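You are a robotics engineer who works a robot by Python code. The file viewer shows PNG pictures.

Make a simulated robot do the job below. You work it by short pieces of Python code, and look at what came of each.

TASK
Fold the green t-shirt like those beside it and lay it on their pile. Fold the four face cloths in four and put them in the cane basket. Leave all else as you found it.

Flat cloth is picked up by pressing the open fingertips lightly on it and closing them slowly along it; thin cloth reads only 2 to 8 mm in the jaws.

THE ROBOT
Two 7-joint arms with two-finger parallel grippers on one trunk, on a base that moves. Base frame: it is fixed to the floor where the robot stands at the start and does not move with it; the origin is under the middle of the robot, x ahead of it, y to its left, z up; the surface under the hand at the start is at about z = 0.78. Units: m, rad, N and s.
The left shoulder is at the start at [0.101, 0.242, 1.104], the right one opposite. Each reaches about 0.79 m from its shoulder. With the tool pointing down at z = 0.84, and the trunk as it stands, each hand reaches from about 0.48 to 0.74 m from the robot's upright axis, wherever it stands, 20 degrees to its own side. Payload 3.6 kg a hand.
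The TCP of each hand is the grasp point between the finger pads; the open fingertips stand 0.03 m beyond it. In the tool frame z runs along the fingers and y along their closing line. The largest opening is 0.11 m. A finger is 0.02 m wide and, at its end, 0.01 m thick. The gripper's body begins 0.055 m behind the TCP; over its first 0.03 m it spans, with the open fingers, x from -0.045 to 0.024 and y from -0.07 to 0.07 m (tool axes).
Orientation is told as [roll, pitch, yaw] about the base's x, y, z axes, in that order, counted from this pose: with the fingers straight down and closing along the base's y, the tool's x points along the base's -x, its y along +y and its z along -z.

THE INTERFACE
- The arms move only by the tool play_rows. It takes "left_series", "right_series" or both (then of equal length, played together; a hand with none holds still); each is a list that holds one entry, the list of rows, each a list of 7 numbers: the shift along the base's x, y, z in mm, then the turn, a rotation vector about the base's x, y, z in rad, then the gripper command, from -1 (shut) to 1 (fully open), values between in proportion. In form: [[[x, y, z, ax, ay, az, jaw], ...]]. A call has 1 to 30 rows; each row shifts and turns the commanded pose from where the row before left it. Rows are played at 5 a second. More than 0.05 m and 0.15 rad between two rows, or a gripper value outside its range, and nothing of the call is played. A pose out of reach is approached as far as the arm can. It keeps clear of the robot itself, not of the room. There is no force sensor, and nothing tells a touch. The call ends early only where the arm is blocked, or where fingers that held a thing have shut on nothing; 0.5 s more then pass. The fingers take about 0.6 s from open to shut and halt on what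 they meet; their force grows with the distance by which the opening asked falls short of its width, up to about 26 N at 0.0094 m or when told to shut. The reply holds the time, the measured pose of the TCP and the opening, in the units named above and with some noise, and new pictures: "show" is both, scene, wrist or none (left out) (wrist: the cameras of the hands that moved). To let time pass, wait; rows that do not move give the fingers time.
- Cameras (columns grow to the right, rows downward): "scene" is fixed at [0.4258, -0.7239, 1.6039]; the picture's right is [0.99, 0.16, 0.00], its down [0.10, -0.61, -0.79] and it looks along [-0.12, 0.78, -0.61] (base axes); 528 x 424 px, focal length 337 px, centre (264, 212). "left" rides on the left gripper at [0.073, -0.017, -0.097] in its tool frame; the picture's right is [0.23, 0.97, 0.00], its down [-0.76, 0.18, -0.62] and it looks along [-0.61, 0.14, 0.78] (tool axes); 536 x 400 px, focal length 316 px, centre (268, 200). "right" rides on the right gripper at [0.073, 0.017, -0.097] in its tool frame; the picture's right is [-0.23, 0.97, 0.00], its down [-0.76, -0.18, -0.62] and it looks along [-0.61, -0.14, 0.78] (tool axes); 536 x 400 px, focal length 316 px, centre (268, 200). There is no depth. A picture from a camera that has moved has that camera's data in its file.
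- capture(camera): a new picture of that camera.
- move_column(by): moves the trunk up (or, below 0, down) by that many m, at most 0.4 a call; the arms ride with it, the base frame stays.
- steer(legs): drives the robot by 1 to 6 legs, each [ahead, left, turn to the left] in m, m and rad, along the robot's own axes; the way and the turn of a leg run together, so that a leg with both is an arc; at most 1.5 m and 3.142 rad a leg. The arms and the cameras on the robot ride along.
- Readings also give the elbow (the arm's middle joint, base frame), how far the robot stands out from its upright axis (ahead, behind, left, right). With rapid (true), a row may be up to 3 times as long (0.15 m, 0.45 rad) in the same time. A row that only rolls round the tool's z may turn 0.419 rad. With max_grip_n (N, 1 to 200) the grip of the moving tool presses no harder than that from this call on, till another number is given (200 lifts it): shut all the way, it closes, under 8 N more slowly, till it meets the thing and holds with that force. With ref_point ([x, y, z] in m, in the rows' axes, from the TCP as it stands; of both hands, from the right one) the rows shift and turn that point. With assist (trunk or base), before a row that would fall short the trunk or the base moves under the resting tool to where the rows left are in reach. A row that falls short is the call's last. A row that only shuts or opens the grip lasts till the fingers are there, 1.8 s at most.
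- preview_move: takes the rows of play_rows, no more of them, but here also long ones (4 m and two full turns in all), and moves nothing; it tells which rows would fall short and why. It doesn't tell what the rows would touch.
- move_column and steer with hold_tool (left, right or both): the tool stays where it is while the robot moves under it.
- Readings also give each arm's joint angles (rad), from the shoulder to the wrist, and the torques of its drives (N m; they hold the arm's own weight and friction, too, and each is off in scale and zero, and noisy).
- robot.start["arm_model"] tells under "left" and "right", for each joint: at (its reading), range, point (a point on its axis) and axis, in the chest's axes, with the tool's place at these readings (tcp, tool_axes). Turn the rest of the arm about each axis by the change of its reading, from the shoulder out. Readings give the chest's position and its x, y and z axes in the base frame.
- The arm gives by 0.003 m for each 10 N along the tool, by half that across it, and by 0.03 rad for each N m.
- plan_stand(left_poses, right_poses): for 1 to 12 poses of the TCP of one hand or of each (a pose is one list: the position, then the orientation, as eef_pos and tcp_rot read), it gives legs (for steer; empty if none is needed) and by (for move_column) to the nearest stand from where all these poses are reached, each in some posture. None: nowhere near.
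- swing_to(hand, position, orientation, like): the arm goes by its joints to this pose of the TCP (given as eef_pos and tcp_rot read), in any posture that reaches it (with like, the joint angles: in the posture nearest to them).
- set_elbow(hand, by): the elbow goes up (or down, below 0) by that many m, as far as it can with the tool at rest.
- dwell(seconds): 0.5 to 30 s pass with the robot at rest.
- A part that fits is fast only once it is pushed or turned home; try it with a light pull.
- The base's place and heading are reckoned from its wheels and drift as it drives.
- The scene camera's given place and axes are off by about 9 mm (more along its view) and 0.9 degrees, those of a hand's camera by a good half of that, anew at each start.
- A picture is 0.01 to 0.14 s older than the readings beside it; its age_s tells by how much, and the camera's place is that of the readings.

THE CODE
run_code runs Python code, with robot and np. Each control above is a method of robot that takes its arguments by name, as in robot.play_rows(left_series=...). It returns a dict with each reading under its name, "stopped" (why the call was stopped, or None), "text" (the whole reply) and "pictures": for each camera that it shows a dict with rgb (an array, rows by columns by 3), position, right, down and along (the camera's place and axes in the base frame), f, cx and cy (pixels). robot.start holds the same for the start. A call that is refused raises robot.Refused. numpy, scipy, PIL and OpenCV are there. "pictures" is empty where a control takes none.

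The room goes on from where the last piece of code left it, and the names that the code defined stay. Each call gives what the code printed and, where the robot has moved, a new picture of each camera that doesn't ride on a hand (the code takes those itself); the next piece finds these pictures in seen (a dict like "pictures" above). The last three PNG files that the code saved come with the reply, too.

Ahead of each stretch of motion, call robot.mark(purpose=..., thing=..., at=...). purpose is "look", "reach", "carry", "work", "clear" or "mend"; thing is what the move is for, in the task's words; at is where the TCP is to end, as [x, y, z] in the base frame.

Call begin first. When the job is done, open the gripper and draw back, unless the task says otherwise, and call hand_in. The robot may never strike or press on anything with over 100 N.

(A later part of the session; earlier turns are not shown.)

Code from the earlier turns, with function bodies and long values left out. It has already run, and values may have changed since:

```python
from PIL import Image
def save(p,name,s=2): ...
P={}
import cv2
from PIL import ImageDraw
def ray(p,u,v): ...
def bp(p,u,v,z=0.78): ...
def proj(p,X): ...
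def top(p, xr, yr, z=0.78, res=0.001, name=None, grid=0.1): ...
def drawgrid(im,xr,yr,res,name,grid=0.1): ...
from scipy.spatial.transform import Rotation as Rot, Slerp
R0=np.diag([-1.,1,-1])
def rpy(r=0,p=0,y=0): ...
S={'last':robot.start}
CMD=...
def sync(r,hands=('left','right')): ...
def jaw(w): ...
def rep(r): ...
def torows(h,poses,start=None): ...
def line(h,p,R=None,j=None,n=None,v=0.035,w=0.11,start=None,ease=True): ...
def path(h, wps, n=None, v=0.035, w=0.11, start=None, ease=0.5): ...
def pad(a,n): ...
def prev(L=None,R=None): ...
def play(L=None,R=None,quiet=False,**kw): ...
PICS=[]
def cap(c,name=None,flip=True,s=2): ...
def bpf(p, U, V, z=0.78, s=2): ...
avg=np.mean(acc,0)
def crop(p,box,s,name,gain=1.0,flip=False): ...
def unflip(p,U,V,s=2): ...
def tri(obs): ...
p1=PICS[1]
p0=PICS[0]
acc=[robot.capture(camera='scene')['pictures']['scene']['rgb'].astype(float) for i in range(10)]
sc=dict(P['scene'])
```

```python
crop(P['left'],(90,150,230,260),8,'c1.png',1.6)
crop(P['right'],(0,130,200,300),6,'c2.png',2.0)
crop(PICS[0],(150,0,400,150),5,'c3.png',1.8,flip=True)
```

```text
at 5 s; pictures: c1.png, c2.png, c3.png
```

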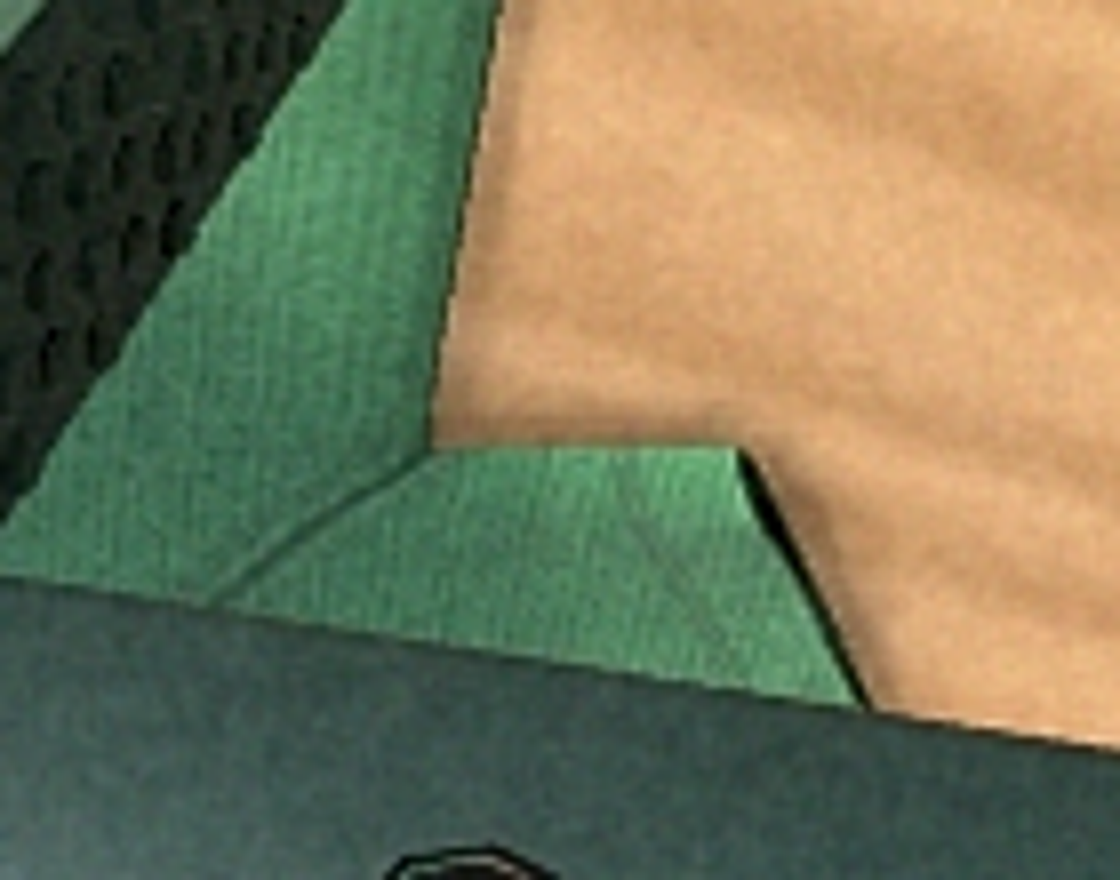

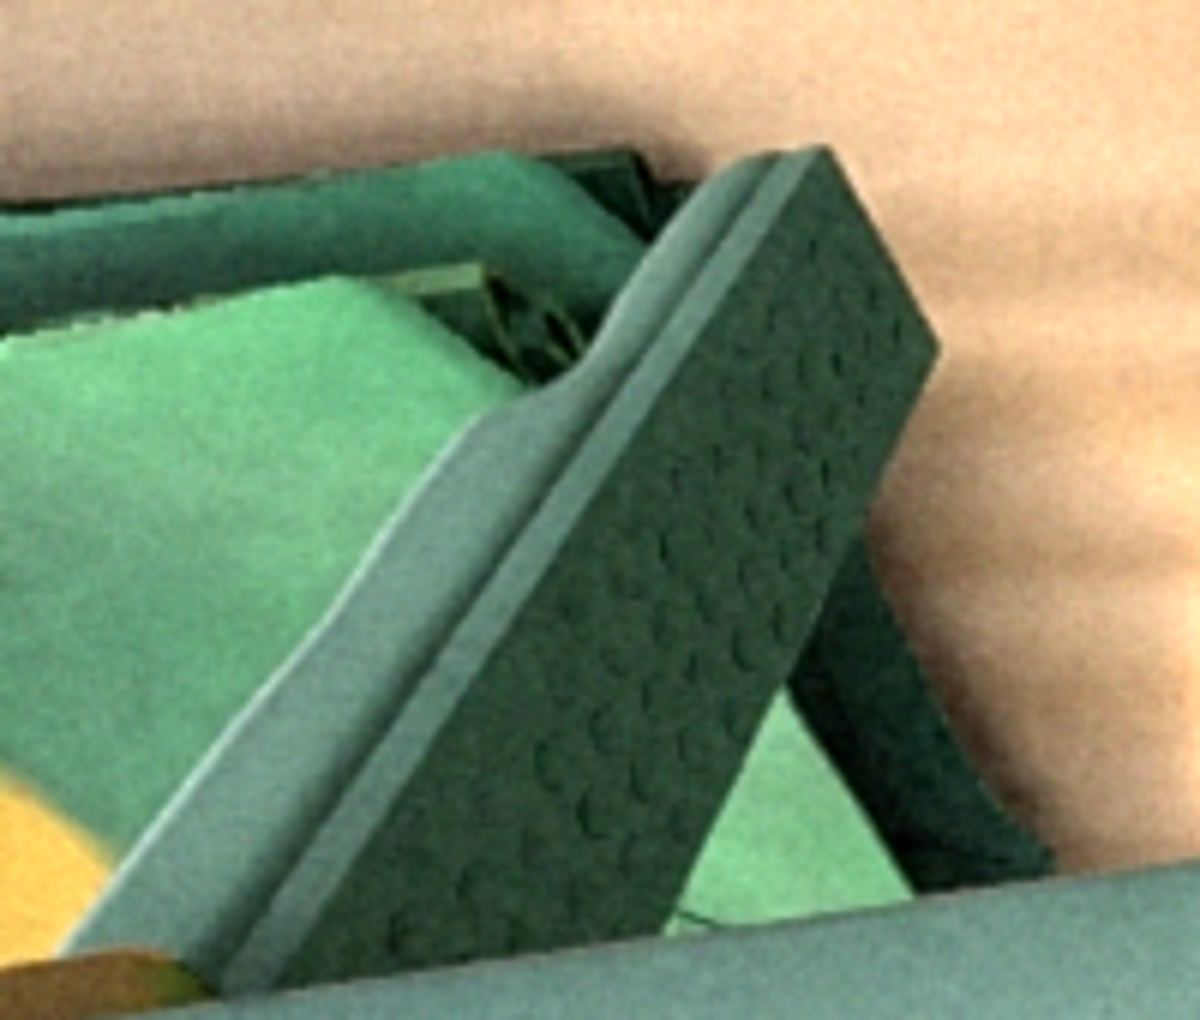

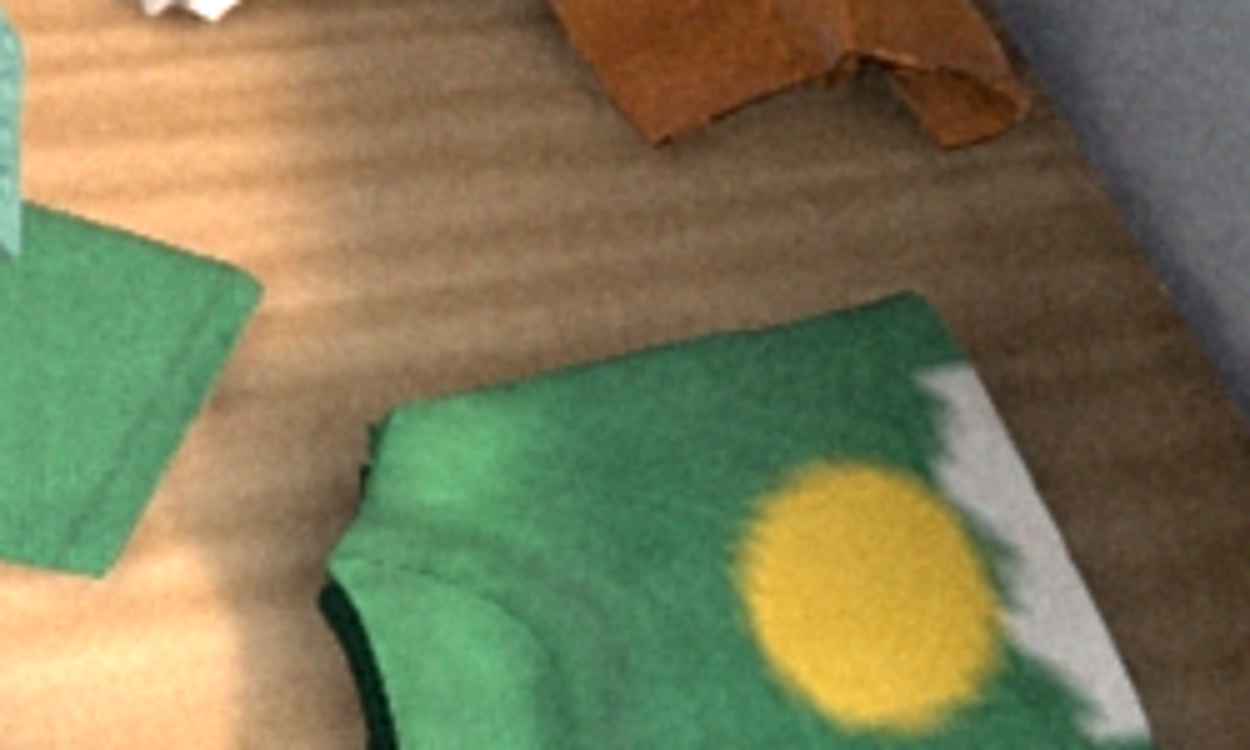

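```python
CAM={'left':dict(position=np.array([0.073,-0.017,-0.097]),right=np.array([0.23,0.97,0]),down=np.array([-0.76,0.18,-0.62]),along=np.array([-0.61,0.14,0.78]),f=315.8,cx=268,cy=200),
     'right':dict(position=np.array([0.073,0.017,-0.097]),right=np.array([-0.23,0.97,0]),down=np.array([-0.76,-0.18,-0.62]),along=np.array([-0.61,-0.14,0.78]),f=315.8,cx=268,cy=200)}
for h in ['left','right']:
    Rt=rpy(*robot.start[h+'_tcp_rot']).as_matrix()@R0; p=P[h]
    for k in ['right','down','along']: CAM[h][k]=Rt.T@p[k]
    print(h,Rt.T@(p['position']-np.array(robot.start[h+'_eef_pos'])),CAM[h])
    im=Image.fromarray(p['rgb']).resize((536*3,400*3),Image.LANCZOS); d=ImageDraw.Draw(im)
    for sy in (1,-1):
        for y in (0.055,0.065):
            pts=[(0.01,sy*y,-0.02),(0.01,sy*y,0.03),(-0.01,sy*y,0.03),(-0.01,sy*y,-0.02)]
            uv=(proj(CAM[h],np.array(pts))[0])*3
            d.line([tuple(x) for x in uv],fill=(255,0,0) if y==0.055 else (255,255,0))
    im.crop((0,200,1608,950)).save('cal_'+h+'.png')
```

```text
left [ 0.07317627 -0.01692411 -0.09756741] {'position': array([ 0.073, -0.017, -0.097]), 'right': array([ 0.2279911 ,  0.97365445, -0.00154051]), 'down': array([-0.7616484 ,  0.17732687, -0.62325194]), 'along': array([-0.60663872,  0.1431977 ,  0.78203637]), 'f': 315.8, 'cx': 268, 'cy': 200}
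right [ 0.07314867  0.01702329 -0.09813424] {'position': array([ 0.073,  0.017, -0.097]), 'right': array([-0.22602339,  0.97412537, -0.00144825]), 'down': array([-0.76167427, -0.17763246, -0.62314598]), 'along': array([-0.60717907, -0.13965809,  0.78218088]), 'f': 315.8, 'cx': 268, 'cy': 200}
at 5 s; pictures: cal_left.png, cal_right.png
```

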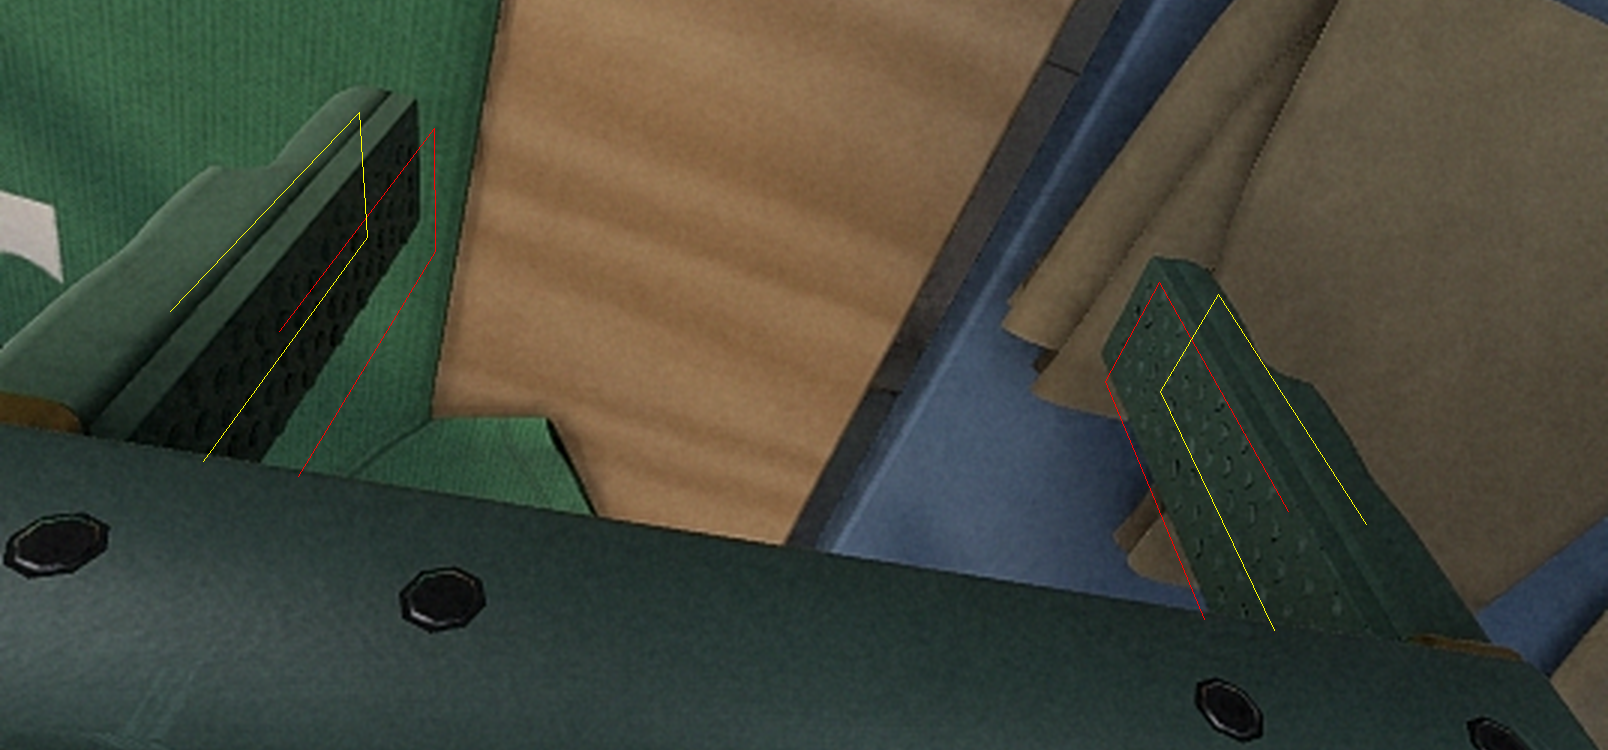

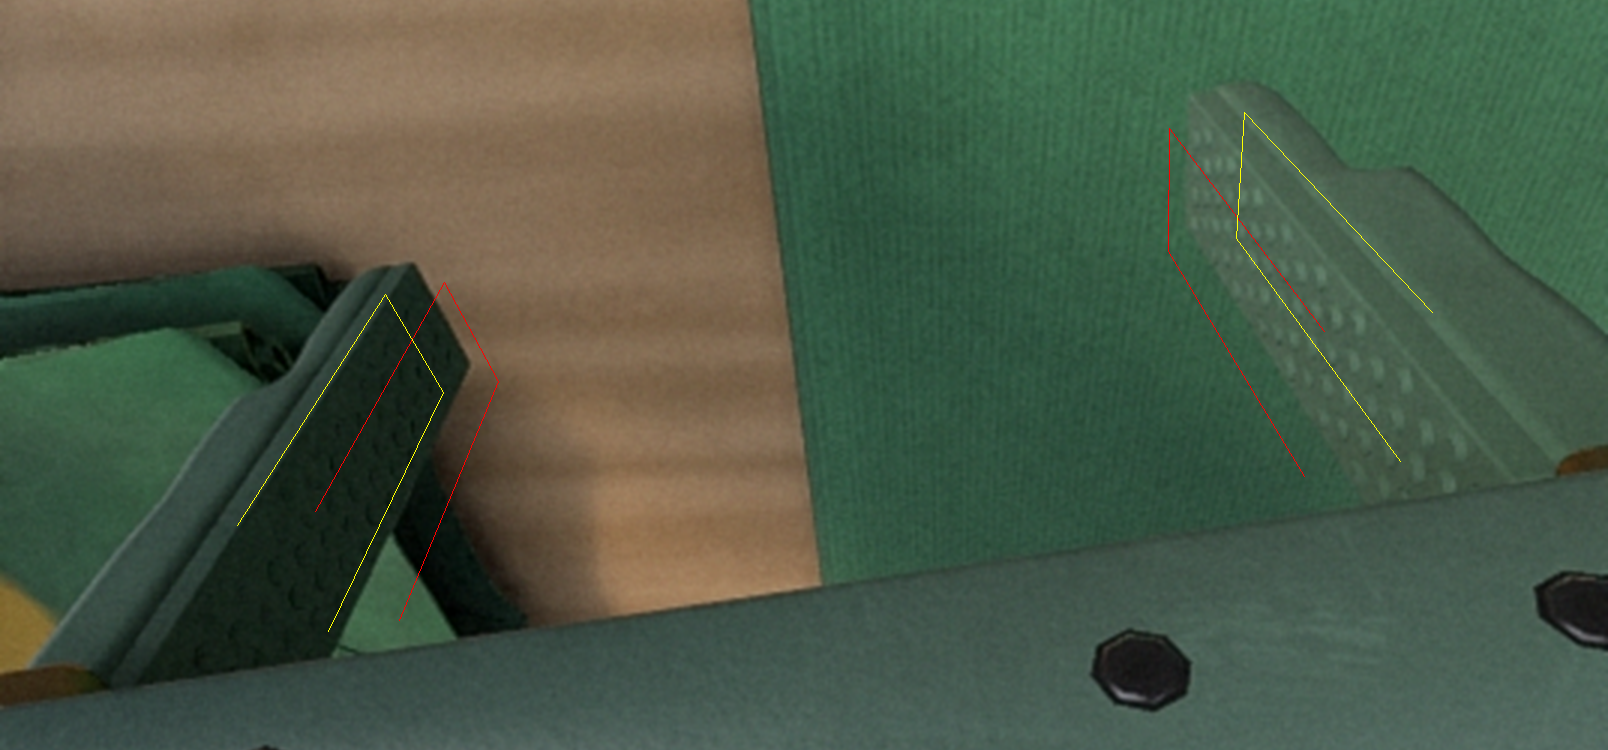

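```python
def zoom(p,box,s,name,gain=1.0,step=10):
    a=np.clip(np.asarray(p['rgb']).astype(float)*gain,0,255).astype(np.uint8)
    im=Image.fromarray(a).crop(box); im=im.resize((im.width*s,im.height*s),Image.BICUBIC); d=ImageDraw.Draw(im,'RGBA')
    for u in range(int(np.ceil(box[0]/step)*step),box[2],step):
        x=(u-box[0]+0.5)*s; d.line([(x,0),(x,8)],fill=(255,255,0,255)); d.text((x+2,8),str(u),fill=(255,255,0,255))
    for v in range(int(np.ceil(box[1]/step)*step),box[3],step):
        y=(v-box[1]+0.5)*s; d.line([(0,y),(8,y)],fill=(255,255,0,255)); d.text((10,y-5),str(v),fill=(255,255,0,255))
    im.save(name)
zoom(sc,(200,254,450,424),5,'c1.png',1.3)
zoom(sc,(140,90,300,290),6,'c2.png',1.3)
print(S['last']['right_eef_pos'],S['last']['right_tcp_rot'])
```

```text
[0.3602, -0.4997, 1.4408] [-0.099, -0.799, 0.099]
at 5 s; pictures: c1.png, c2.png
```

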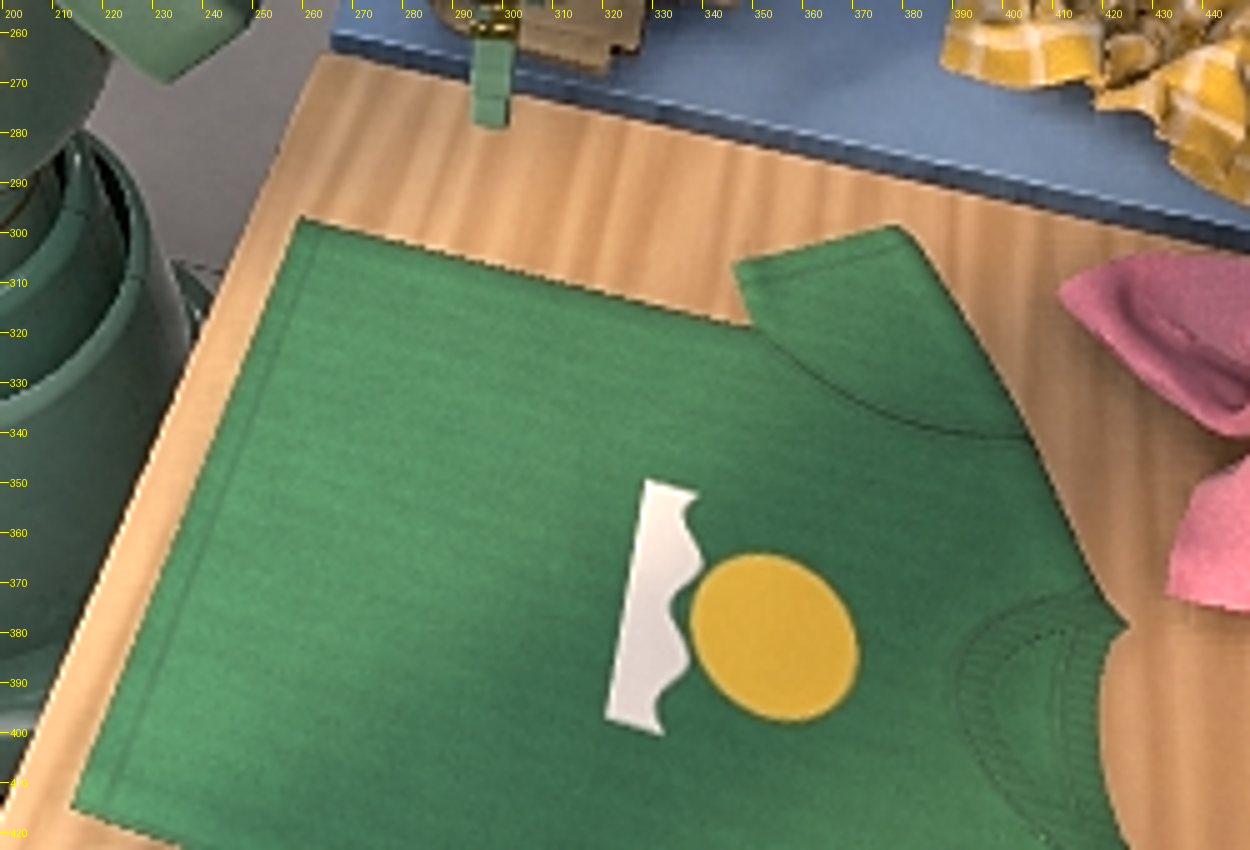

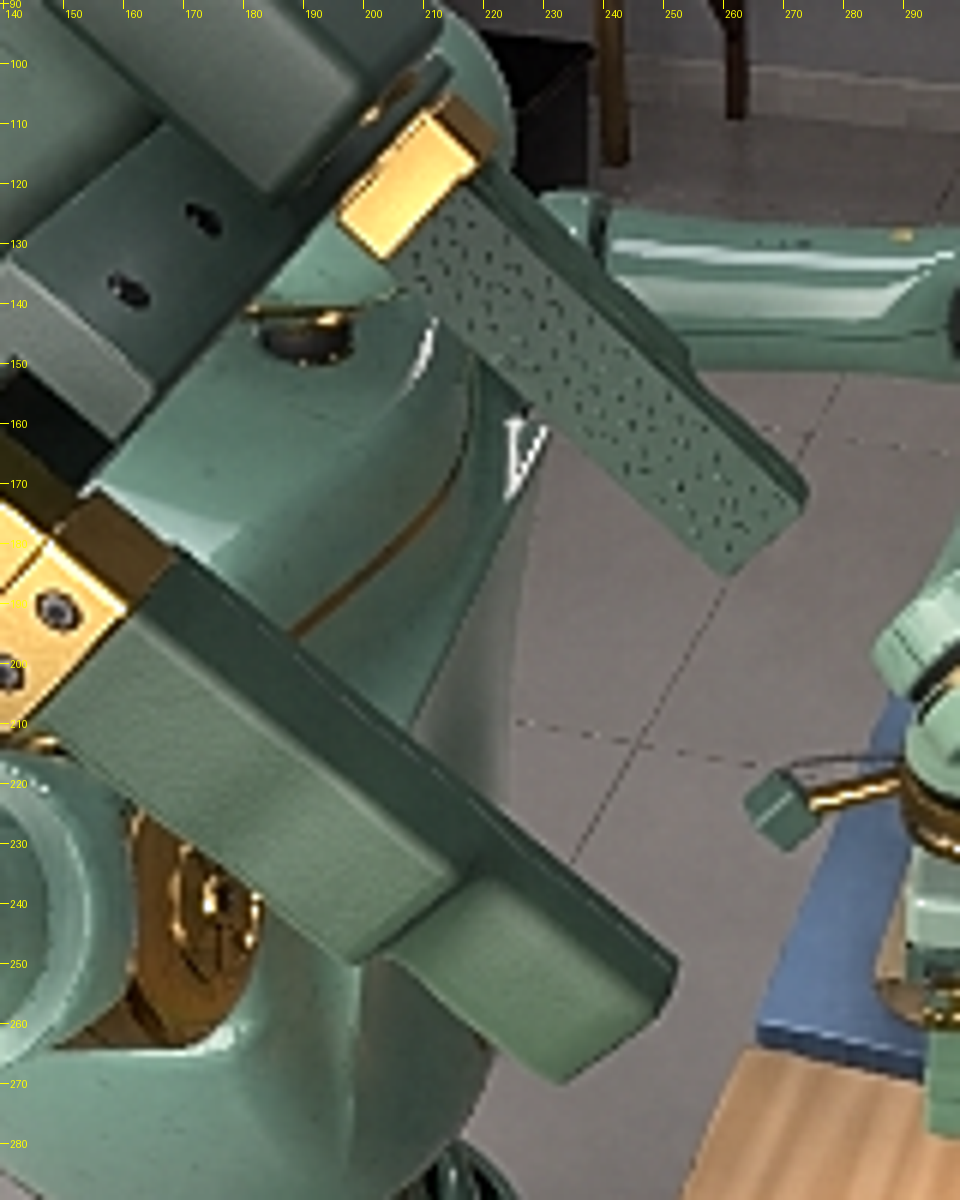

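```python
from scipy.optimize import least_squares
def corr(p,x):
    # x: 3 shifts (camera axes), 3 turns (camera axes)
    A=np.stack([p['right'],p['down'],p['along']],1).astype(float)
    A2=A@Rot.from_rotvec(x[3:6]).as_matrix()
    q=dict(p); q['position']=np.array(p['position'])+A@x[:3]; q['right'],q['down'],q['along']=A2.T
    return q
def toolpt(pos,rot,v): return np.array(pos)+rpy(*rot).as_matrix()@R0@np.array(v)
names=['hem','pit','sl','st','wb','wt','neck']
g0=dict(hem=(0,0.172),pit=(0.27,0.172),sl=(0.26,0.21),st=(0.36,0.27),wb=(0.23,0.062),wt=(0.255,0.062),neck=(0.46,0.06))
fl=lambda U,V:(536-U/2,400-V/2)
obs=[('s','hem',1,260.2,297.2),('s','hem',-1,214.2,415.6),('s','pit',1,350.4,319.2),('s','sl',1,346.8,306.6),('s','st',1,380.4,299.0),('s','wb',1,329.2,349.8),('s','wt',1,339.6,352.4),('s','wb',-1,321,397.4),('s','wt',-1,332.8,401.2),('s','neck',1,426,379.2),
 ('l','pit',1,143.5,206.25),('l','sl',1,182.75,205.9),('l','wb',1,18,135.7),('l','wt',1,21.3,161),
 ('r0','wt',-1,*fl(90,783)),('r0','pit',-1,*fl(262,720)),('r0','sl',-1,*fl(316,731)),('r0','st',-1,*fl(378,612)),('r0','neck',-1,*fl(135,553))]
fing={'left':[((0.01,-0.055),416,101),((-0.01,-0.055),420,217),((0.01,0.055),1154,258),((-0.01,0.055),1102,354)],
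      'right':[((0.01,-0.055),413,263),((-0.01,-0.055),470,364),((0.01,0.055),1189,97),((-0.01,0.055),1187,215)]}
rp=S['last']
def unpack(x):
    return x[0:6],x[6:12],x[12:18],x[18:22],x[22:36].reshape(7,2),x[36],x[37:49].reshape(4,3)
def res(x):
    xs,xl,xr,sp,g,tz,te=unpack(x); out=[]
    def sh(p,t): q=dict(p); q['position']=q['position']+t; return q
    C={'s':corr(P['scene'],xs),'l':sh(corr(P['left'],xl),te[0]),'r':sh(corr(P['right'],xr),te[1]),'r0':sh(corr(PICS[0],xr),te[2]),'r1':sh(corr(PICS[1],xr),te[3])}
    c,s=np.cos(sp[2]),np.sin(sp[2])
    for cam,n,sg,u,v in obs:
        a,b=g[names.index(n)]; b*=sg
        X=[sp[0]+c*a-s*b,sp[1]+s*a+c*b,sp[3]]
        out+=list((proj(C[cam],X)[0]-[u,v])/0.7)
    for cam,sg,pts in (('l',1,[(178.5,0),(144,206)]),('r',-1,[(241.5,0),(274,261)])):
        for u,v in pts:
            X=bp(C[cam],u,v,sp[3]); b=-s*(X[0]-sp[0])+c*(X[1]-sp[1]); out.append((b-sg*g[0,1])/0.001)
    for h,xx in (('left',xl),('right',xr)):
        cc=corr(CAM[h],xx)
        for (a,b),U,V in fing[h]: out+=list((proj(cc,[a,b,tz])[0]-[U/3,(V+200)/3])/1.0)
    for v_,uv in (((-0.01,0.055,tz),(273.8,174.7)),((0.01,0.055,tz),(261.3,186.2)),((-0.01,-0.055,tz),(253,250.5)),((0.01,-0.065,tz),(233.8,271.2))):
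        out+=list((proj(C['s'],toolpt(rp['right_eef_pos'],rp['right_tcp_rot'],v_)+te[3])[0]-uv)/1.5)
    out+=list((proj(C['s'],toolpt(rp['left_eef_pos'],rp['left_tcp_rot'],(0,-0.064,tz))+te[0])[0]-(298.2,279.6))/0.7)
    out+=list(xs/np.array([.006,.006,.009,.01,.01,.01]))+list(xl/np.array([.004,.004,.005,.006,.006,.006]))+list(xr/np.array([.004,.004,.005,.006,.006,.006]))
    out+=[(tz-0.03)/0.002,(sp[3]-0.783)/0.01]+list(te.ravel()/0.0025)
    return np.array(out)
x0=np.r_[np.zeros(18),0.28,-0.27,-0.14,0.783,np.array([g0[n] for n in names]).ravel(),0.03,np.zeros(12)]
sol=least_squares(res,x0); xs,xl,xr,sp,g,tz,te=unpack(sol.x)
np.set_printoptions(suppress=True,precision=4,linewidth=150)
print('scene',xs,'\nleft',xl,'\nright',xr,'\nshirt',sp,'\n',dict(zip(names,g.round(4).tolist())),tz,'\n',te); print(np.round(sol.fun,1))
cov=np.linalg.inv(sol.jac.T@sol.jac); print(np.sqrt(np.diag(cov))[18:22])
```

```text
scene [ 0.0011  0.0019  0.0073 -0.0114 -0.0163 -0.0022] 
left [ 0.002   0.0035  0.001  -0.0063 -0.0023 -0.0006] 
right [ 0.0014  0.002   0.0087 -0.0046 -0.0021  0.0012] 
shirt [-0.021  -0.2387 -0.1248  0.7816] 
 {'hem': [0.3037, 0.1678], 'pit': [0.5676, 0.1673], 'sl': [0.5525, 0.2043], 'st': [0.6452, 0.2608], 'wb': [0.5237, 0.0605], 'wt': [0.5501, 0.06], 'neck': [0.7533, 0.0527]} 0.02935252732249842 
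 [[ 0.0008  0.0011  0.0031]
 [ 0.0003  0.0025 -0.0003]
 [-0.0011 -0.0033 -0.0016]
 [-0.0001 -0.0005 -0.0006]]
[-0.3 -0.6  0.1  0.6  0.6  0.1 -0.1  0.8  0.8  0.3 -0.   0.  -0.1  0.6  0.6 -0.   0.2 -0.7 -1.4 -0.4 -0.2  1.   1.   0.   0.1 -0.3 -0.5 -0.4 -1.5
  0.1 -0.3 -1.5  1.1  0.2 -0.2 -0.6  0.5  1.7  0.2 -0.   0.8 -1.2  0.5 -1.7  0.2  1.9 -0.1 -1.  -0.8  0.9 -0.2 -1.2  0.9  0.7 -0.1 -2.3 -0.4  3.2
 -0.   0.  -1.1  0.3  1.2 -0.9 -0.4  0.6 -0.3 -0.4  0.2  0.3  0.8 -1.1 -1.6 -0.2  0.5  0.9  0.2 -1.1 -0.4 -0.1  0.4  0.5  1.7 -0.8 -0.4  0.2 -0.3
 -0.1  0.3  0.5  1.3  0.1  1.  -0.1 -0.5 -1.3 -0.6 -0.1 -0.2 -0.2]
[14288.2014  1792.1338     0.0038     0.0035]
at 5 s; pictures: none, as the robot has not moved
```

```python
XC={'scene':xs.copy(),'left':xl.copy(),'right':xr.copy()}
def cap(c,name=None,flip=True,s=2,n=1,gain=1.0):
    ps=[robot.capture(camera=c)['pictures'][c] for i in range(n)]
    p=dict(ps[-1]); p['rgb']=np.mean([q['rgb'].astype(float) for q in ps],0).astype(np.uint8); p['raw']=dict(ps[-1])
    p=corr(p,XC[c]); p['cam']=c; PICS.append(p); p['id']=len(PICS)-1
    if name:
        im=Image.fromarray(np.clip(p['rgb']*float(gain),0,255).astype(np.uint8))
        im=im.resize((im.width*s,im.height*s),Image.LANCZOS)
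        if flip and c!='scene': im=im.rotate(180)
        im.save(name)
    print('pic',p['id'],c,np.round(p['position'],3))
    return p
def bpf(p,U,V,z=0.78,s=2):
    H,W=p['rgb'].shape[:2]; return bp(p,W-U/s,H-V/s,z)
FR=dict(o=np.array([0.2803,-0.2765]),th=-0.125)
def W(u,v,z):
    c,s=np.cos(FR['th']),np.sin(FR['th']); return np.array([FR['o'][0]+c*u-s*v,FR['o'][1]+s*u+c*v,z])
def UV(X):
    c,s=np.cos(FR['th']),np.sin(FR['th']); d=np.array(X[:2])-FR['o']; return np.array([c*d[0]+s*d[1],-s*d[0]+c*d[1]]+list(X[2:]))
def topf(p,ur,vr,z=0.782,res=0.001,name=None,grid=0.05,gain=1.0):
    us=ur[1]-res*(np.arange(int((ur[1]-ur[0])/res))+0.5); vs=vr[1]-res*(np.arange(int((vr[1]-vr[0])/res))+0.5)
    U,V=np.meshgrid(us,vs,indexing='ij'); c,s=np.cos(FR['th']),np.sin(FR['th'])
    uv,zz=proj(p,np.stack([FR['o'][0]+c*U-s*V,FR['o'][1]+s*U+c*V,np.full_like(U,z)],-1)); uv=uv-0.5; uv[zz<=0.01]=-100
    im=cv2.remap(np.clip(np.asarray(p['rgb'])*float(gain),0,255).astype(np.uint8),uv[...,0].astype(np.float32),uv[...,1].astype(np.float32),cv2.INTER_CUBIC)
    if name: drawgrid(im,ur,vr,res,name,grid)
    return im
AM=robot.start['arm_model']
def fk(h,q,full=False):
    m=AM[h]; R=np.eye(3); t=np.zeros(3); pts=[];axs=[]
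    for i in range(7):
        a=np.array(m['axis'][i]); a=a/np.linalg.norm(a); p=np.array(m['point'][i])
        pts.append(R@p+t); axs.append(R@a)
        Ri=Rot.from_rotvec(a*(q[i]-m['at'][i])).as_matrix()
        t=t+R@(p-Ri@p); R=R@Ri
    tcp=R@np.array(m['tcp'])+t; Rt=R@np.array(m['tool_axes']).T
    return (tcp,Rt,np.array(pts),np.array(axs)) if full else (tcp,Rt)
for h in ['left','right']:
    r=S['last']; C=np.array(r['chest axes']).T; c0=np.array(r['chest position'])
    t,Rt,pts,axs=fk(h,r[h+'_joint angles'],True); print(h,C@t+c0,r[h+'_eef_pos'],r[h+'_joint angles'])
def tryp(seqL=None,seqR=None):
    kw={}
    if seqL: kw['left_series']=[torows('left',seqL)]
    if seqR: kw['right_series']=[torows('right',seqR)]
    return robot.preview_move(**kw)['text']
for D in (0.33,0.37,0.41):
    def seq(sg):
        return [([D+0.012,sg*0.13,0.9],rpy(),0),([D+0.012,sg*0.13,0.81],rpy(),0),([D+0.1,sg*0.12,1.05],rpy(0,-0.3,0),0),([D+0.02,sg*0.12,1.27],rpy(0,-0.6,0),0),([D+0.22,sg*0.12,1.04],rpy(0,-0.5,0),0),([D+0.44,sg*0.12,0.82],rpy(0,-0.55,0),0)]
    print(D,tryp(seq(1),seq(-1)))
```

```text
left [ 0.4065 -0.0568  0.9191] [0.4072, -0.057, 0.9189] [1.857, 0.059, -1.609, 1.759, 2.21, -1.859, 2.293]
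right [ 0.3591 -0.4989  1.4413] [0.3602, -0.4997, 1.4408] [0.408, 2.271, 0.709, 1.068, 2.857, -2.241, 0.724]
0.33 right hand would fall short: row 1, 2, 6 (row 1: joint 4 at its end (1 is at the shoulder); short by 0.176 m and 0.209 rad; another posture of the arm reaches the last pose; with assist the robot looks for a place from which the rows are in reach)
0.37 left hand would fall short: row 6 (row 6: the arm is stretched; short by 0.038 m and 0.0 rad; the last pose is in reach with the trunk moved by -0.15 m; with assist the robot looks for a place from which the rows are in reach)
right hand would fall short: row 2, 5, 6 (row 2: joint 1, 2 at its end (1 is at the shoulder); short by 0.012 m and 0.0 rad; the last pose is in reach with the trunk moved by -0.15 m; with assist the robot looks for a place from which the rows are in reach)
0.41 left hand would fall short: row 6 (row 6: the arm is stretched; short by 0.089 m and 0.0 rad; the last pose is in reach with the trunk moved by -0.15 m; with assist the robot looks for a place from which the rows are in reach)
right hand would fall short: row 2, 5, 6 (row 2: joint 1, 2 at its end (1 is at the shoulder); short by 0.022 m and 0.0 rad; the last pose is in reach with the trunk moved by -0.15 m; with assist the robot looks for a place from which the rows are in reach)
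at 5 s; pictures: scene
```

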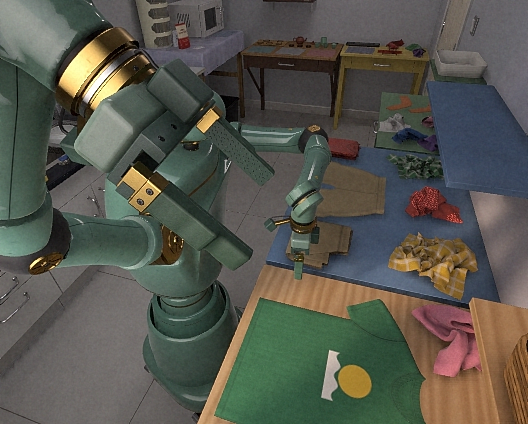

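```python
LIM={h:np.array(AM[h]['range']) for h in AM}
def chest(r=None):
    r=r or S['last']; return np.array(r['chest position']),np.array(r['chest axes']).T
def ik(h,p,R,q0,ch=None,iters=60,ns=0.0):
    c0,C=ch or chest(); pt=C.T@(np.array(p)-c0); Rt=C.T@R.as_matrix()@R0
    q=np.array(q0,float); lo,hi=LIM[h].T
    for it in range(iters):
        t,Rr,pts,axs=fk(h,q,True)
        U_,_,Vt=np.linalg.svd(Rt@Rr.T)
        e=np.r_[pt-t,0.25*Rot.from_matrix(U_@Vt).as_rotvec()]
        if np.linalg.norm(e)<2e-4 and (ns==0 or it>15): break
        J=np.r_[np.cross(axs,t-pts).T,0.25*axs.T]
        Ji=J.T@np.linalg.inv(J@J.T+1e-4*np.eye(6))
        dq=Ji@e
        if ns:
            g=1/np.maximum(q-lo,0.02)**2-1/np.maximum(hi-q,0.02)**2
            dq+=(np.eye(7)-Ji@J)@np.clip(ns*g,-0.1,0.1)
        m=np.abs(dq).max()
        if m>0.3: dq*=0.3/m
        q=np.clip(q+dq,lo,hi)
    return q,np.linalg.norm(e),C@pts[3]+c0
def sols(h,p,R,ch=None,N=40):
    rng=np.random.default_rng(0); out=[]; lo,hi=LIM[h].T
    for i in range(N):
        q,e,el=ik(h,p,R,rng.uniform(lo,hi),ch)
        if e<1e-3: out.append((np.minimum(q-lo,hi-q).min(),q,el))
    out.sort(key=lambda a:-a[0]); return out
for h,sg in (('left',1),('right',-1)):
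    for p,o in (([0.37,sg*0.13,0.81],(0,0,0)),([0.37,sg*0.12,1.27],(0,-0.6,0)),([0.76,sg*0.12,0.81],(0,-0.55,0))):
        print(h,p,o)
        so=sols(h,p,rpy(*o))
        for b in (1,-1):
            for m,q,el in [s for s in so if np.sign(s[1][5])==b][:2]: print('   %.2f'%m,q.round(2),el.round(2))
```

```text
left [0.37, 0.13, 0.81] (0, 0, 0)
   0.25 [ 1.44  0.69 -1.58  2.26 -2.54  1.9  -2.18] [0.34 0.42 1.01]
   0.18 [ 2.18  0.4  -2.39  2.26 -1.97  0.98 -1.64] [0.38 0.34 1.19]
   0.25 [ 0.99  0.61 -1.1   2.26  1.98 -2.47  2.36] [0.3  0.4  0.92]
   0.25 [ 0.95  0.59 -1.06  2.26  2.02 -2.54  2.39] [0.29 0.39 0.91]
left [0.37, 0.12, 1.27] (0, -0.6, 0)
   0.23 [ 2.74  0.59 -1.37  1.97 -1.97  2.27 -2.51] [0.26 0.39 1.33]
   0.20 [ 2.52  0.53 -1.11  1.97 -2.36  2.66 -2.72] [0.3  0.38 1.3 ]
   0.00 [ 2.65  0.57 -1.27  1.97  2.86 -2.4   2.4 ] [0.28 0.39 1.32]
   0.00 [-0.49  2.57  1.87  1.97  2.86 -2.4   2.4 ] [0.28 0.39 1.32]
left [0.76, 0.12, 0.81] (0, -0.55, 0)
   0.36 [ 1.76  0.04 -2.21  0.65 -1.68  0.83 -2.6 ] [0.41 0.23 1.07]
   0.22 [ 1.52  0.1  -1.4   0.65 -2.5   1.14 -2.78] [0.4  0.24 1.02]
   0.49 [ 1.65  0.09 -1.83  0.65  1.58 -0.98  1.01] [0.41 0.24 1.05]
   0.44 [ 1.38  0.04 -0.94  0.65  0.93 -1.27  0.89] [0.39 0.23 0.99]
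right [0.37, -0.13, 0.81] (0, 0, 0)
   0.25 [ 1.44  0.69 -1.58  2.26 -2.54  1.9  -2.18] [ 0.34 -0.42  1.01]
   0.18 [ 2.18  0.4  -2.39  2.26 -1.97  0.98 -1.64] [ 0.38 -0.34  1.19]
   0.25 [ 0.95  0.59 -1.06  2.26  2.02 -2.54  2.4 ] [ 0.29 -0.39  0.91]
   0.25 [ 0.99  0.61 -1.1   2.26  1.98 -2.47  2.36] [ 0.3  -0.4   0.92]
right [0.37, -0.12, 1.27] (0, -0.6, 0)
   0.23 [ 2.74  0.59 -1.37  1.97 -1.97  2.27 -2.51] [ 0.26 -0.39  1.33]
   0.20 [ 2.52  0.53 -1.11  1.97 -2.36  2.66 -2.72] [ 0.3  -0.38  1.3 ]
   0.00 [ 2.65  0.57 -1.27  1.97  2.86 -2.4   2.4 ] [ 0.28 -0.39  1.32]
   0.00 [-0.49  2.57  1.87  1.97  2.86 -2.4   2.4 ] [ 0.28 -0.39  1.32]
right [0.76, -0.12, 0.81] (0, -0.55, 0)
   0.36 [ 1.75  0.04 -2.21  0.64 -1.68  0.83 -2.6 ] [ 0.41 -0.23  1.07]
   0.22 [ 1.52  0.1  -1.4   0.64 -2.49  1.14 -2.78] [ 0.4  -0.24  1.02]
   0.49 [ 1.65  0.09 -1.83  0.64  1.58 -0.98  1.01] [ 0.41 -0.24  1.05]
   0.44 [ 1.38  0.04 -0.94  0.64  0.93 -1.27  0.89] [ 0.39 -0.23  0.99]
at 5 s; pictures: none, as the robot has not moved
```

```python
c0,C=chest()
qn=np.array(S['last']['right_joint angles'])
tgt=[0.40,-0.27,1.08]
q,e,el=ik('right',tgt,rpy(0,-0.05,0),[1.5,0.6,-1.2,2.0,2.2,-2.2,2.3],ns=0.01,iters=200); print(q,e,el)
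QT=q
for s in np.linspace(0,1,9):
    t,Rr,pts,axs=fk('right',qn+(q-qn)*s,True); print(np.round(C@t+c0,2),np.round(C@Rr[:,2],2),np.round(C@pts[3]+c0,2))
def follow(h,poses,q0,ch=None,show=3):
    q=np.array(q0); out=[]
    for i,(p,R,*_) in enumerate(poses):
        q,e,el=ik(h,p,R,q,ch,ns=0.004,iters=40); lo,hi=LIM[h].T; m=np.minimum(q-lo,hi-q); out.append((q,e,el,m.min()))
        if show and (i%show==0 or i==len(poses)-1): print(i,np.round(p,2),'err %.3f marg %.2f j%d'%(e,m.min(),m.argmin()+1),q.round(2),el.round(2))
    return out
D=0.35
a=path('left',[([D+0.06,0.12,1.0],rpy(0,-0.25,0)),([D+0.03,0.12,1.24],rpy(0,-0.8,0)),([D+0.22,0.12,1.02],rpy(0,-0.6,0)),([D+0.41,0.12,0.82],rpy(0,-0.55,0))],start=([D+0.012,0.12,0.81],rpy(),0))
o=follow('left',a,[1,0.6,-1.1,2.26,2,-2.4,2.3])
```

```text
[ 2.2683  1.1    -1.5101  2.1601  2.8139 -2.2908  1.9522] 8.028760280030767e-05 [ 0.2496 -0.5067  1.1809]
[ 0.36 -0.5   1.44] [ 0.72 -0.03 -0.69] [ 0.08 -0.47  1.32]
[ 0.33 -0.56  1.37] [ 0.67 -0.   -0.74] [ 0.06 -0.5   1.27]
[ 0.33 -0.58  1.3 ] [ 0.61  0.09 -0.79] [ 0.05 -0.53  1.22]
[ 0.36 -0.57  1.22] [ 0.53  0.21 -0.82] [ 0.06 -0.54  1.18]
[ 0.39 -0.52  1.17] [ 0.42  0.33 -0.85] [ 0.09 -0.55  1.14]
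[ 0.42 -0.45  1.13] [ 0.29  0.38 -0.88] [ 0.13 -0.55  1.12]
[ 0.43 -0.38  1.11] [ 0.17  0.34 -0.92] [ 0.18 -0.54  1.12]
[ 0.42 -0.31  1.09] [ 0.08  0.21 -0.97] [ 0.22 -0.53  1.14]
[ 0.4  -0.27  1.08] [ 0.05  0.   -1.  ] [ 0.25 -0.51  1.18]
0 [0.37 0.12 0.83] err 0.000 marg 0.23 j4 [ 1.2   0.62 -1.27  2.29  1.96 -2.29  2.37] [0.33 0.4  0.96]
3 [0.4  0.12 0.9 ] err 0.000 marg 0.21 j4 [ 1.61  0.65 -1.43  2.31  2.07 -2.1   2.34] [0.36 0.41 1.06]
6 [0.41 0.12 1.  ] err 0.000 marg 0.22 j4 [ 2.01  0.66 -1.49  2.3   2.26 -2.    2.31] [0.36 0.41 1.16]
9 [0.4  0.12 1.14] err 0.000 marg 0.26 j4 [ 2.49  0.65 -1.46  2.25  2.49 -2.02  2.29] [0.3  0.41 1.27]
12 [0.38 0.12 1.24] err 0.000 marg 0.30 j1 [ 2.67  0.63 -1.34  2.19  2.55 -2.19  2.36] [0.27 0.4  1.31]
15 [0.44 0.12 1.17] err 0.000 marg 0.31 j4 [ 2.43  0.64 -1.41  2.2   2.31 -2.1   2.28] [0.31 0.41 1.27]
18 [0.54 0.12 1.05] err 0.000 marg 0.49 j4 [ 1.99  0.62 -1.45  2.03  1.83 -1.95  2.02] [0.37 0.4  1.16]
21 [0.62 0.12 0.96] err 0.000 marg 0.79 j4 [ 1.71  0.53 -1.41  1.72  1.52 -1.77  1.72] [0.38 0.37 1.08]
24 [0.69 0.12 0.89] err 0.000 marg 0.78 j2 [ 1.55  0.38 -1.35  1.33  1.31 -1.54  1.42] [0.39 0.33 1.04]
27 [0.75 0.12 0.83] err 0.000 marg 0.58 j2 [ 1.49  0.18 -1.29  0.86  1.2  -1.3   1.1 ] [0.4  0.27 1.02]
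28 [0.76 0.12 0.82] err 0.000 marg 0.50 j2 [ 1.49  0.1  -1.27  0.68  1.18 -1.21  0.98] [0.4  0.25 1.02]
at 5 s; pictures: none, as the robot has not moved
```

```python
p0=corr(PICS[0],XC['right']); p1=corr(PICS[1],XC['right'])
for U,V in ((600,378),(730,600),(850,798),(215,398)): print(UV(bpf(p0,U,V,0.778)))
def onv(p,U,V,v):
    H,Wd=p['rgb'].shape[:2]; d=ray(p,Wd-U/2,H-V/2); o=np.array(p['position']); a=UV(o); b=UV(o+d); t=(v-a[1])/(b[1]-a[1]); return a+t*(b-a)
for vw in (-0.585,-0.6):
    j=onv(p0,913,540,vw); print('jamb',j,'sill front',UV(bpf(p0,824,525,j[2])),UV(bpf(p0,1043,800,j[2])))
s_=corr(P['scene'],XC['scene'])
X,e=tri([(s_,470.5,298.5),(p1,*fl(270,800))]); print('shelf FL',UV(X),e)
for nm,(U,V) in dict(BL=(358,638),BR=(852,592),FR=(1031,724),FL=(270,800),bFL=(428,758),bFR=(858,715)).items(): print(nm,UV(bpf(p1,U,V,X[2])))
topf(p0,(-0.05,0.7),(-0.65,0.0),z=0.782,res=0.0008,name='top.png',gain=1.3)
sc2=corr(sc,XC['scene'])
topf(sc2,(-0.1,0.7),(-0.25,0.4),z=0.782,res=0.0008,name='top2.png',gain=1.2);
```

```text
[ 0.6736 -0.6047  0.778 ]
[ 0.2925 -0.5984  0.778 ]
[ 0.1068 -0.5987  0.778 ]
[ 0.6817 -0.0967  0.778 ]
jamb [ 0.1805 -0.585   1.0063] sill front [ 0.2028 -0.5299  1.0063] [ 0.0369 -0.5269  1.0063]
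jamb [ 0.188  -0.6     0.9943] sill front [ 0.2113 -0.5426  0.9943] [ 0.0384 -0.5394  0.9943]
shelf FL [0.4188 0.0053 1.1455] [array([ 0.9, -2.4]), array([-2. , -2.1])]
BL [0.675  0.0152 1.1455]
BR [ 0.6692 -0.5377  1.1455]
FR [ 0.4257 -0.5447  1.1455]
FL [0.4236 0.0102 1.1455]
bFL [ 0.4536 -0.1     1.1455]
bFR [ 0.455  -0.4337  1.1455]
at 5 s; pictures: top.png, top2.png
```

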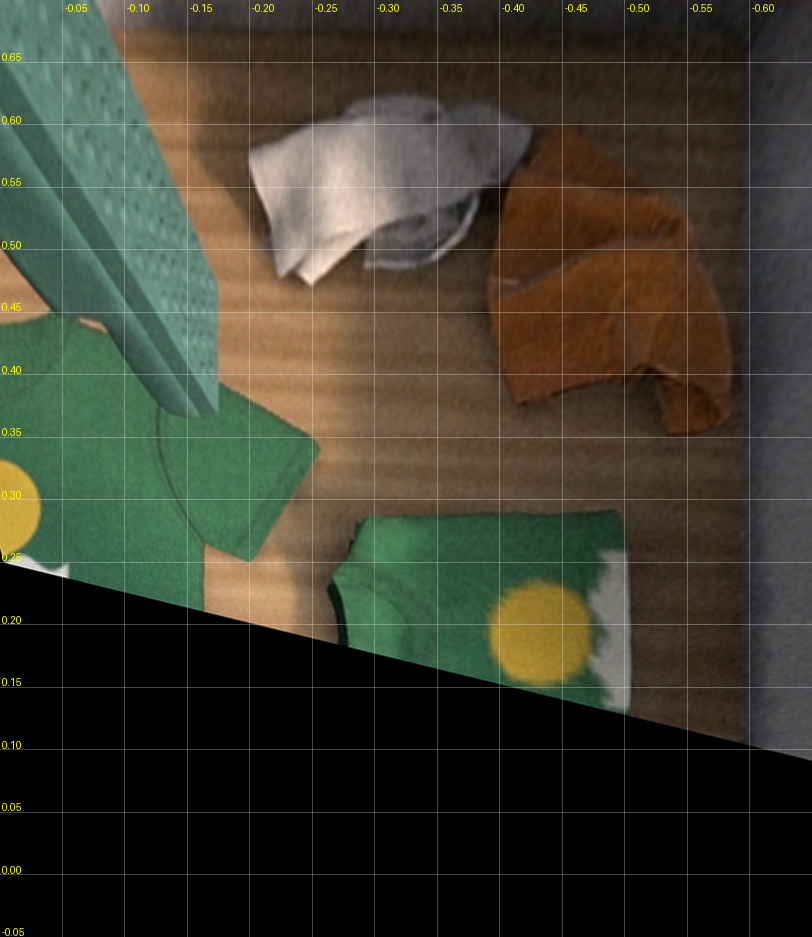

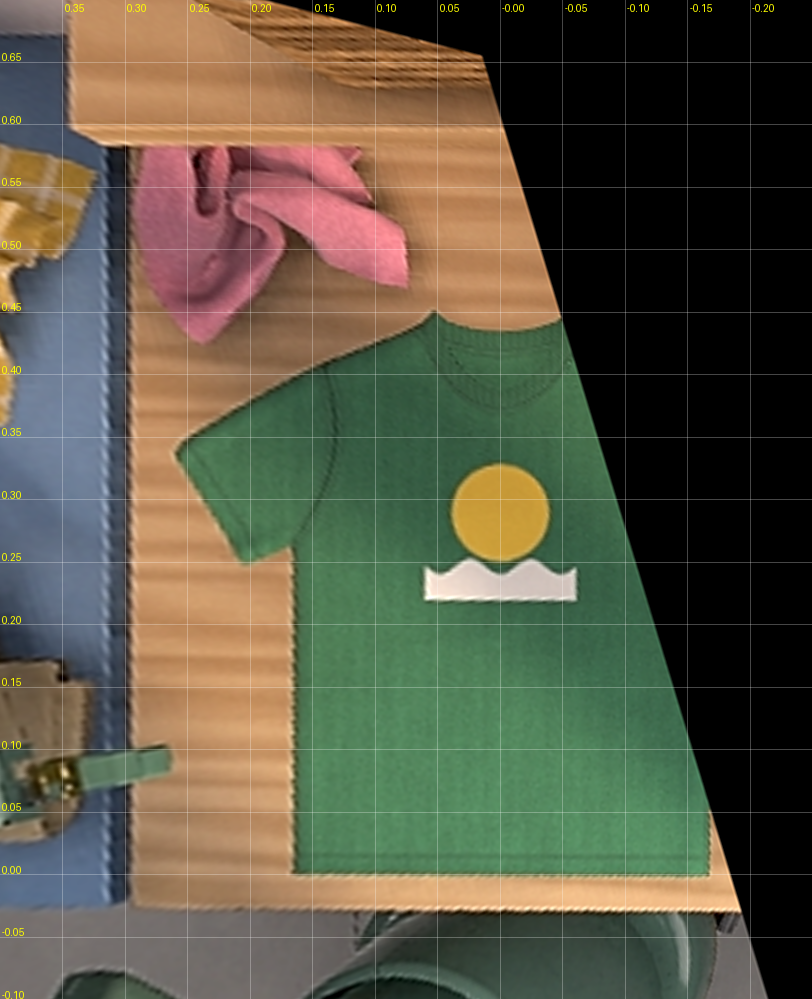

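```python
def legto(x,y,h,cur=None):
    x0,y0,h0=cur if cur is not None else S['last']['robot x, y, heading']
    d=np.array([x-x0,y-y0]); c,s=np.cos(h0),np.sin(h0); d=np.array([c*d[0]+s*d[1],-s*d[0]+c*d[1]]); t=(h-h0+np.pi)%(2*np.pi)-np.pi
    if abs(t)>1e-4:
        V=np.array([[np.sin(t),-(1-np.cos(t))],[1-np.cos(t),np.sin(t)]])/t; d=np.linalg.solve(V,d)
    return [float(d[0]),float(d[1]),float(t)]
def after(r):
    sync(r); rep(r)
    if r['stopped']: print(r['text'][:500])
robot.mark(purpose='reach',thing='hem of the green t-shirt',at=list(W(0.012,0.13,0.81)))
play(L=line('left',[0.37,0.13,0.92],rpy(0,0,0),jaw(0.05)),R=line('right',CMD['right']['p'],None,jaw(0.05),n=4),quiet=True)
tgt=[0.40,-0.21,1.03]
q,e,el=ik('right',tgt,rpy(0,0,0),[1.8,0.8,-1.3,2.2,2.4,-2.3,2.2],iters=200); print(q,e,el)
robot.mark(purpose='reach',thing='hem of the green t-shirt',at=list(W(0.012,-0.13,0.81)))
r=robot.swing_to(hand='right',position=tgt,orientation=[0,0,0],like=list(map(float,q))); after(r)
print(r['right_joint angles'],r['left_joint angles'],r['stands out'])
```

```text
[ 1.9333  0.9195 -1.2962  2.2102  2.7114 -2.2999  2.181 ] 6.257093575832863e-05 [ 0.3096 -0.4731  1.1397]
t=10.1 stopped: None
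  left [0.3697 0.1301 0.9202] [-0.002 -0.003  0.   ] open 0.0502 cmd-meas [0. 0. 0.] elbow [0.3591, 0.4199, 1.1181]
  right [ 0.3998 -0.2089  1.03  ] [-0.002  0.002 -0.002] open 0.0499 cmd-meas [0. 0. 0.] elbow [0.3072, -0.474, 1.149]
  base [-0.0042, -0.0019, -0.005] chest [0.082, -0.0001, 1.1085]
[1.983, 0.923, -1.354, 2.211, 2.69, -2.248, 2.143] [1.857, 0.696, -1.607, 2.335, 2.194, -1.866, 2.232] [0.46, 0.27, 0.48, 0.54]
at 10 s; pictures: scene
```

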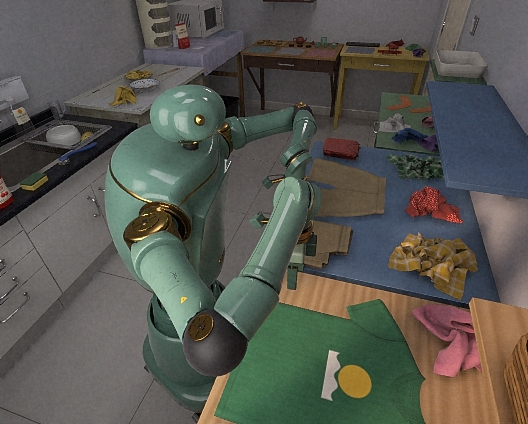

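```python
b=W(-0.35,0.02,0)
r=robot.steer(legs=[legto(b[0],b[1],FR['th'])]); after(r)
pr=cap('right','r.png',n=4,gain=1.3); pl=cap('left','l.png',n=4)
topf(pr,(-0.05,0.55),(-0.65,0.15),z=0.782,res=0.0008,name='top.png',gain=1.3);
print(UV(r['left_eef_pos']),UV(r['right_eef_pos']))
```

```text
t=12.3 stopped: None
  left [ 0.3222 -0.1267  0.9203] [-0.002 -0.004 -0.121] open 0.0502 cmd-meas [0. 0. 0.] elbow [0.346, 0.1618, 1.1181]
  right [ 0.3117 -0.4674  1.0302] [ 0.002  0.002 -0.124] open 0.0499 cmd-meas [0. 0. 0.] elbow [0.187, -0.7179, 1.149]
  base [-0.0606, -0.214, -0.122] chest [0.0211, -0.221, 1.1085]
pic 2 right [ 0.248 -0.443  1.123]
pic 3 left [ 0.25  -0.132  1.019]
[0.0229 0.1539 0.9203] [ 0.055  -0.1855  1.0302]
at 12 s; pictures: scene, r.png, l.png, top.png
```

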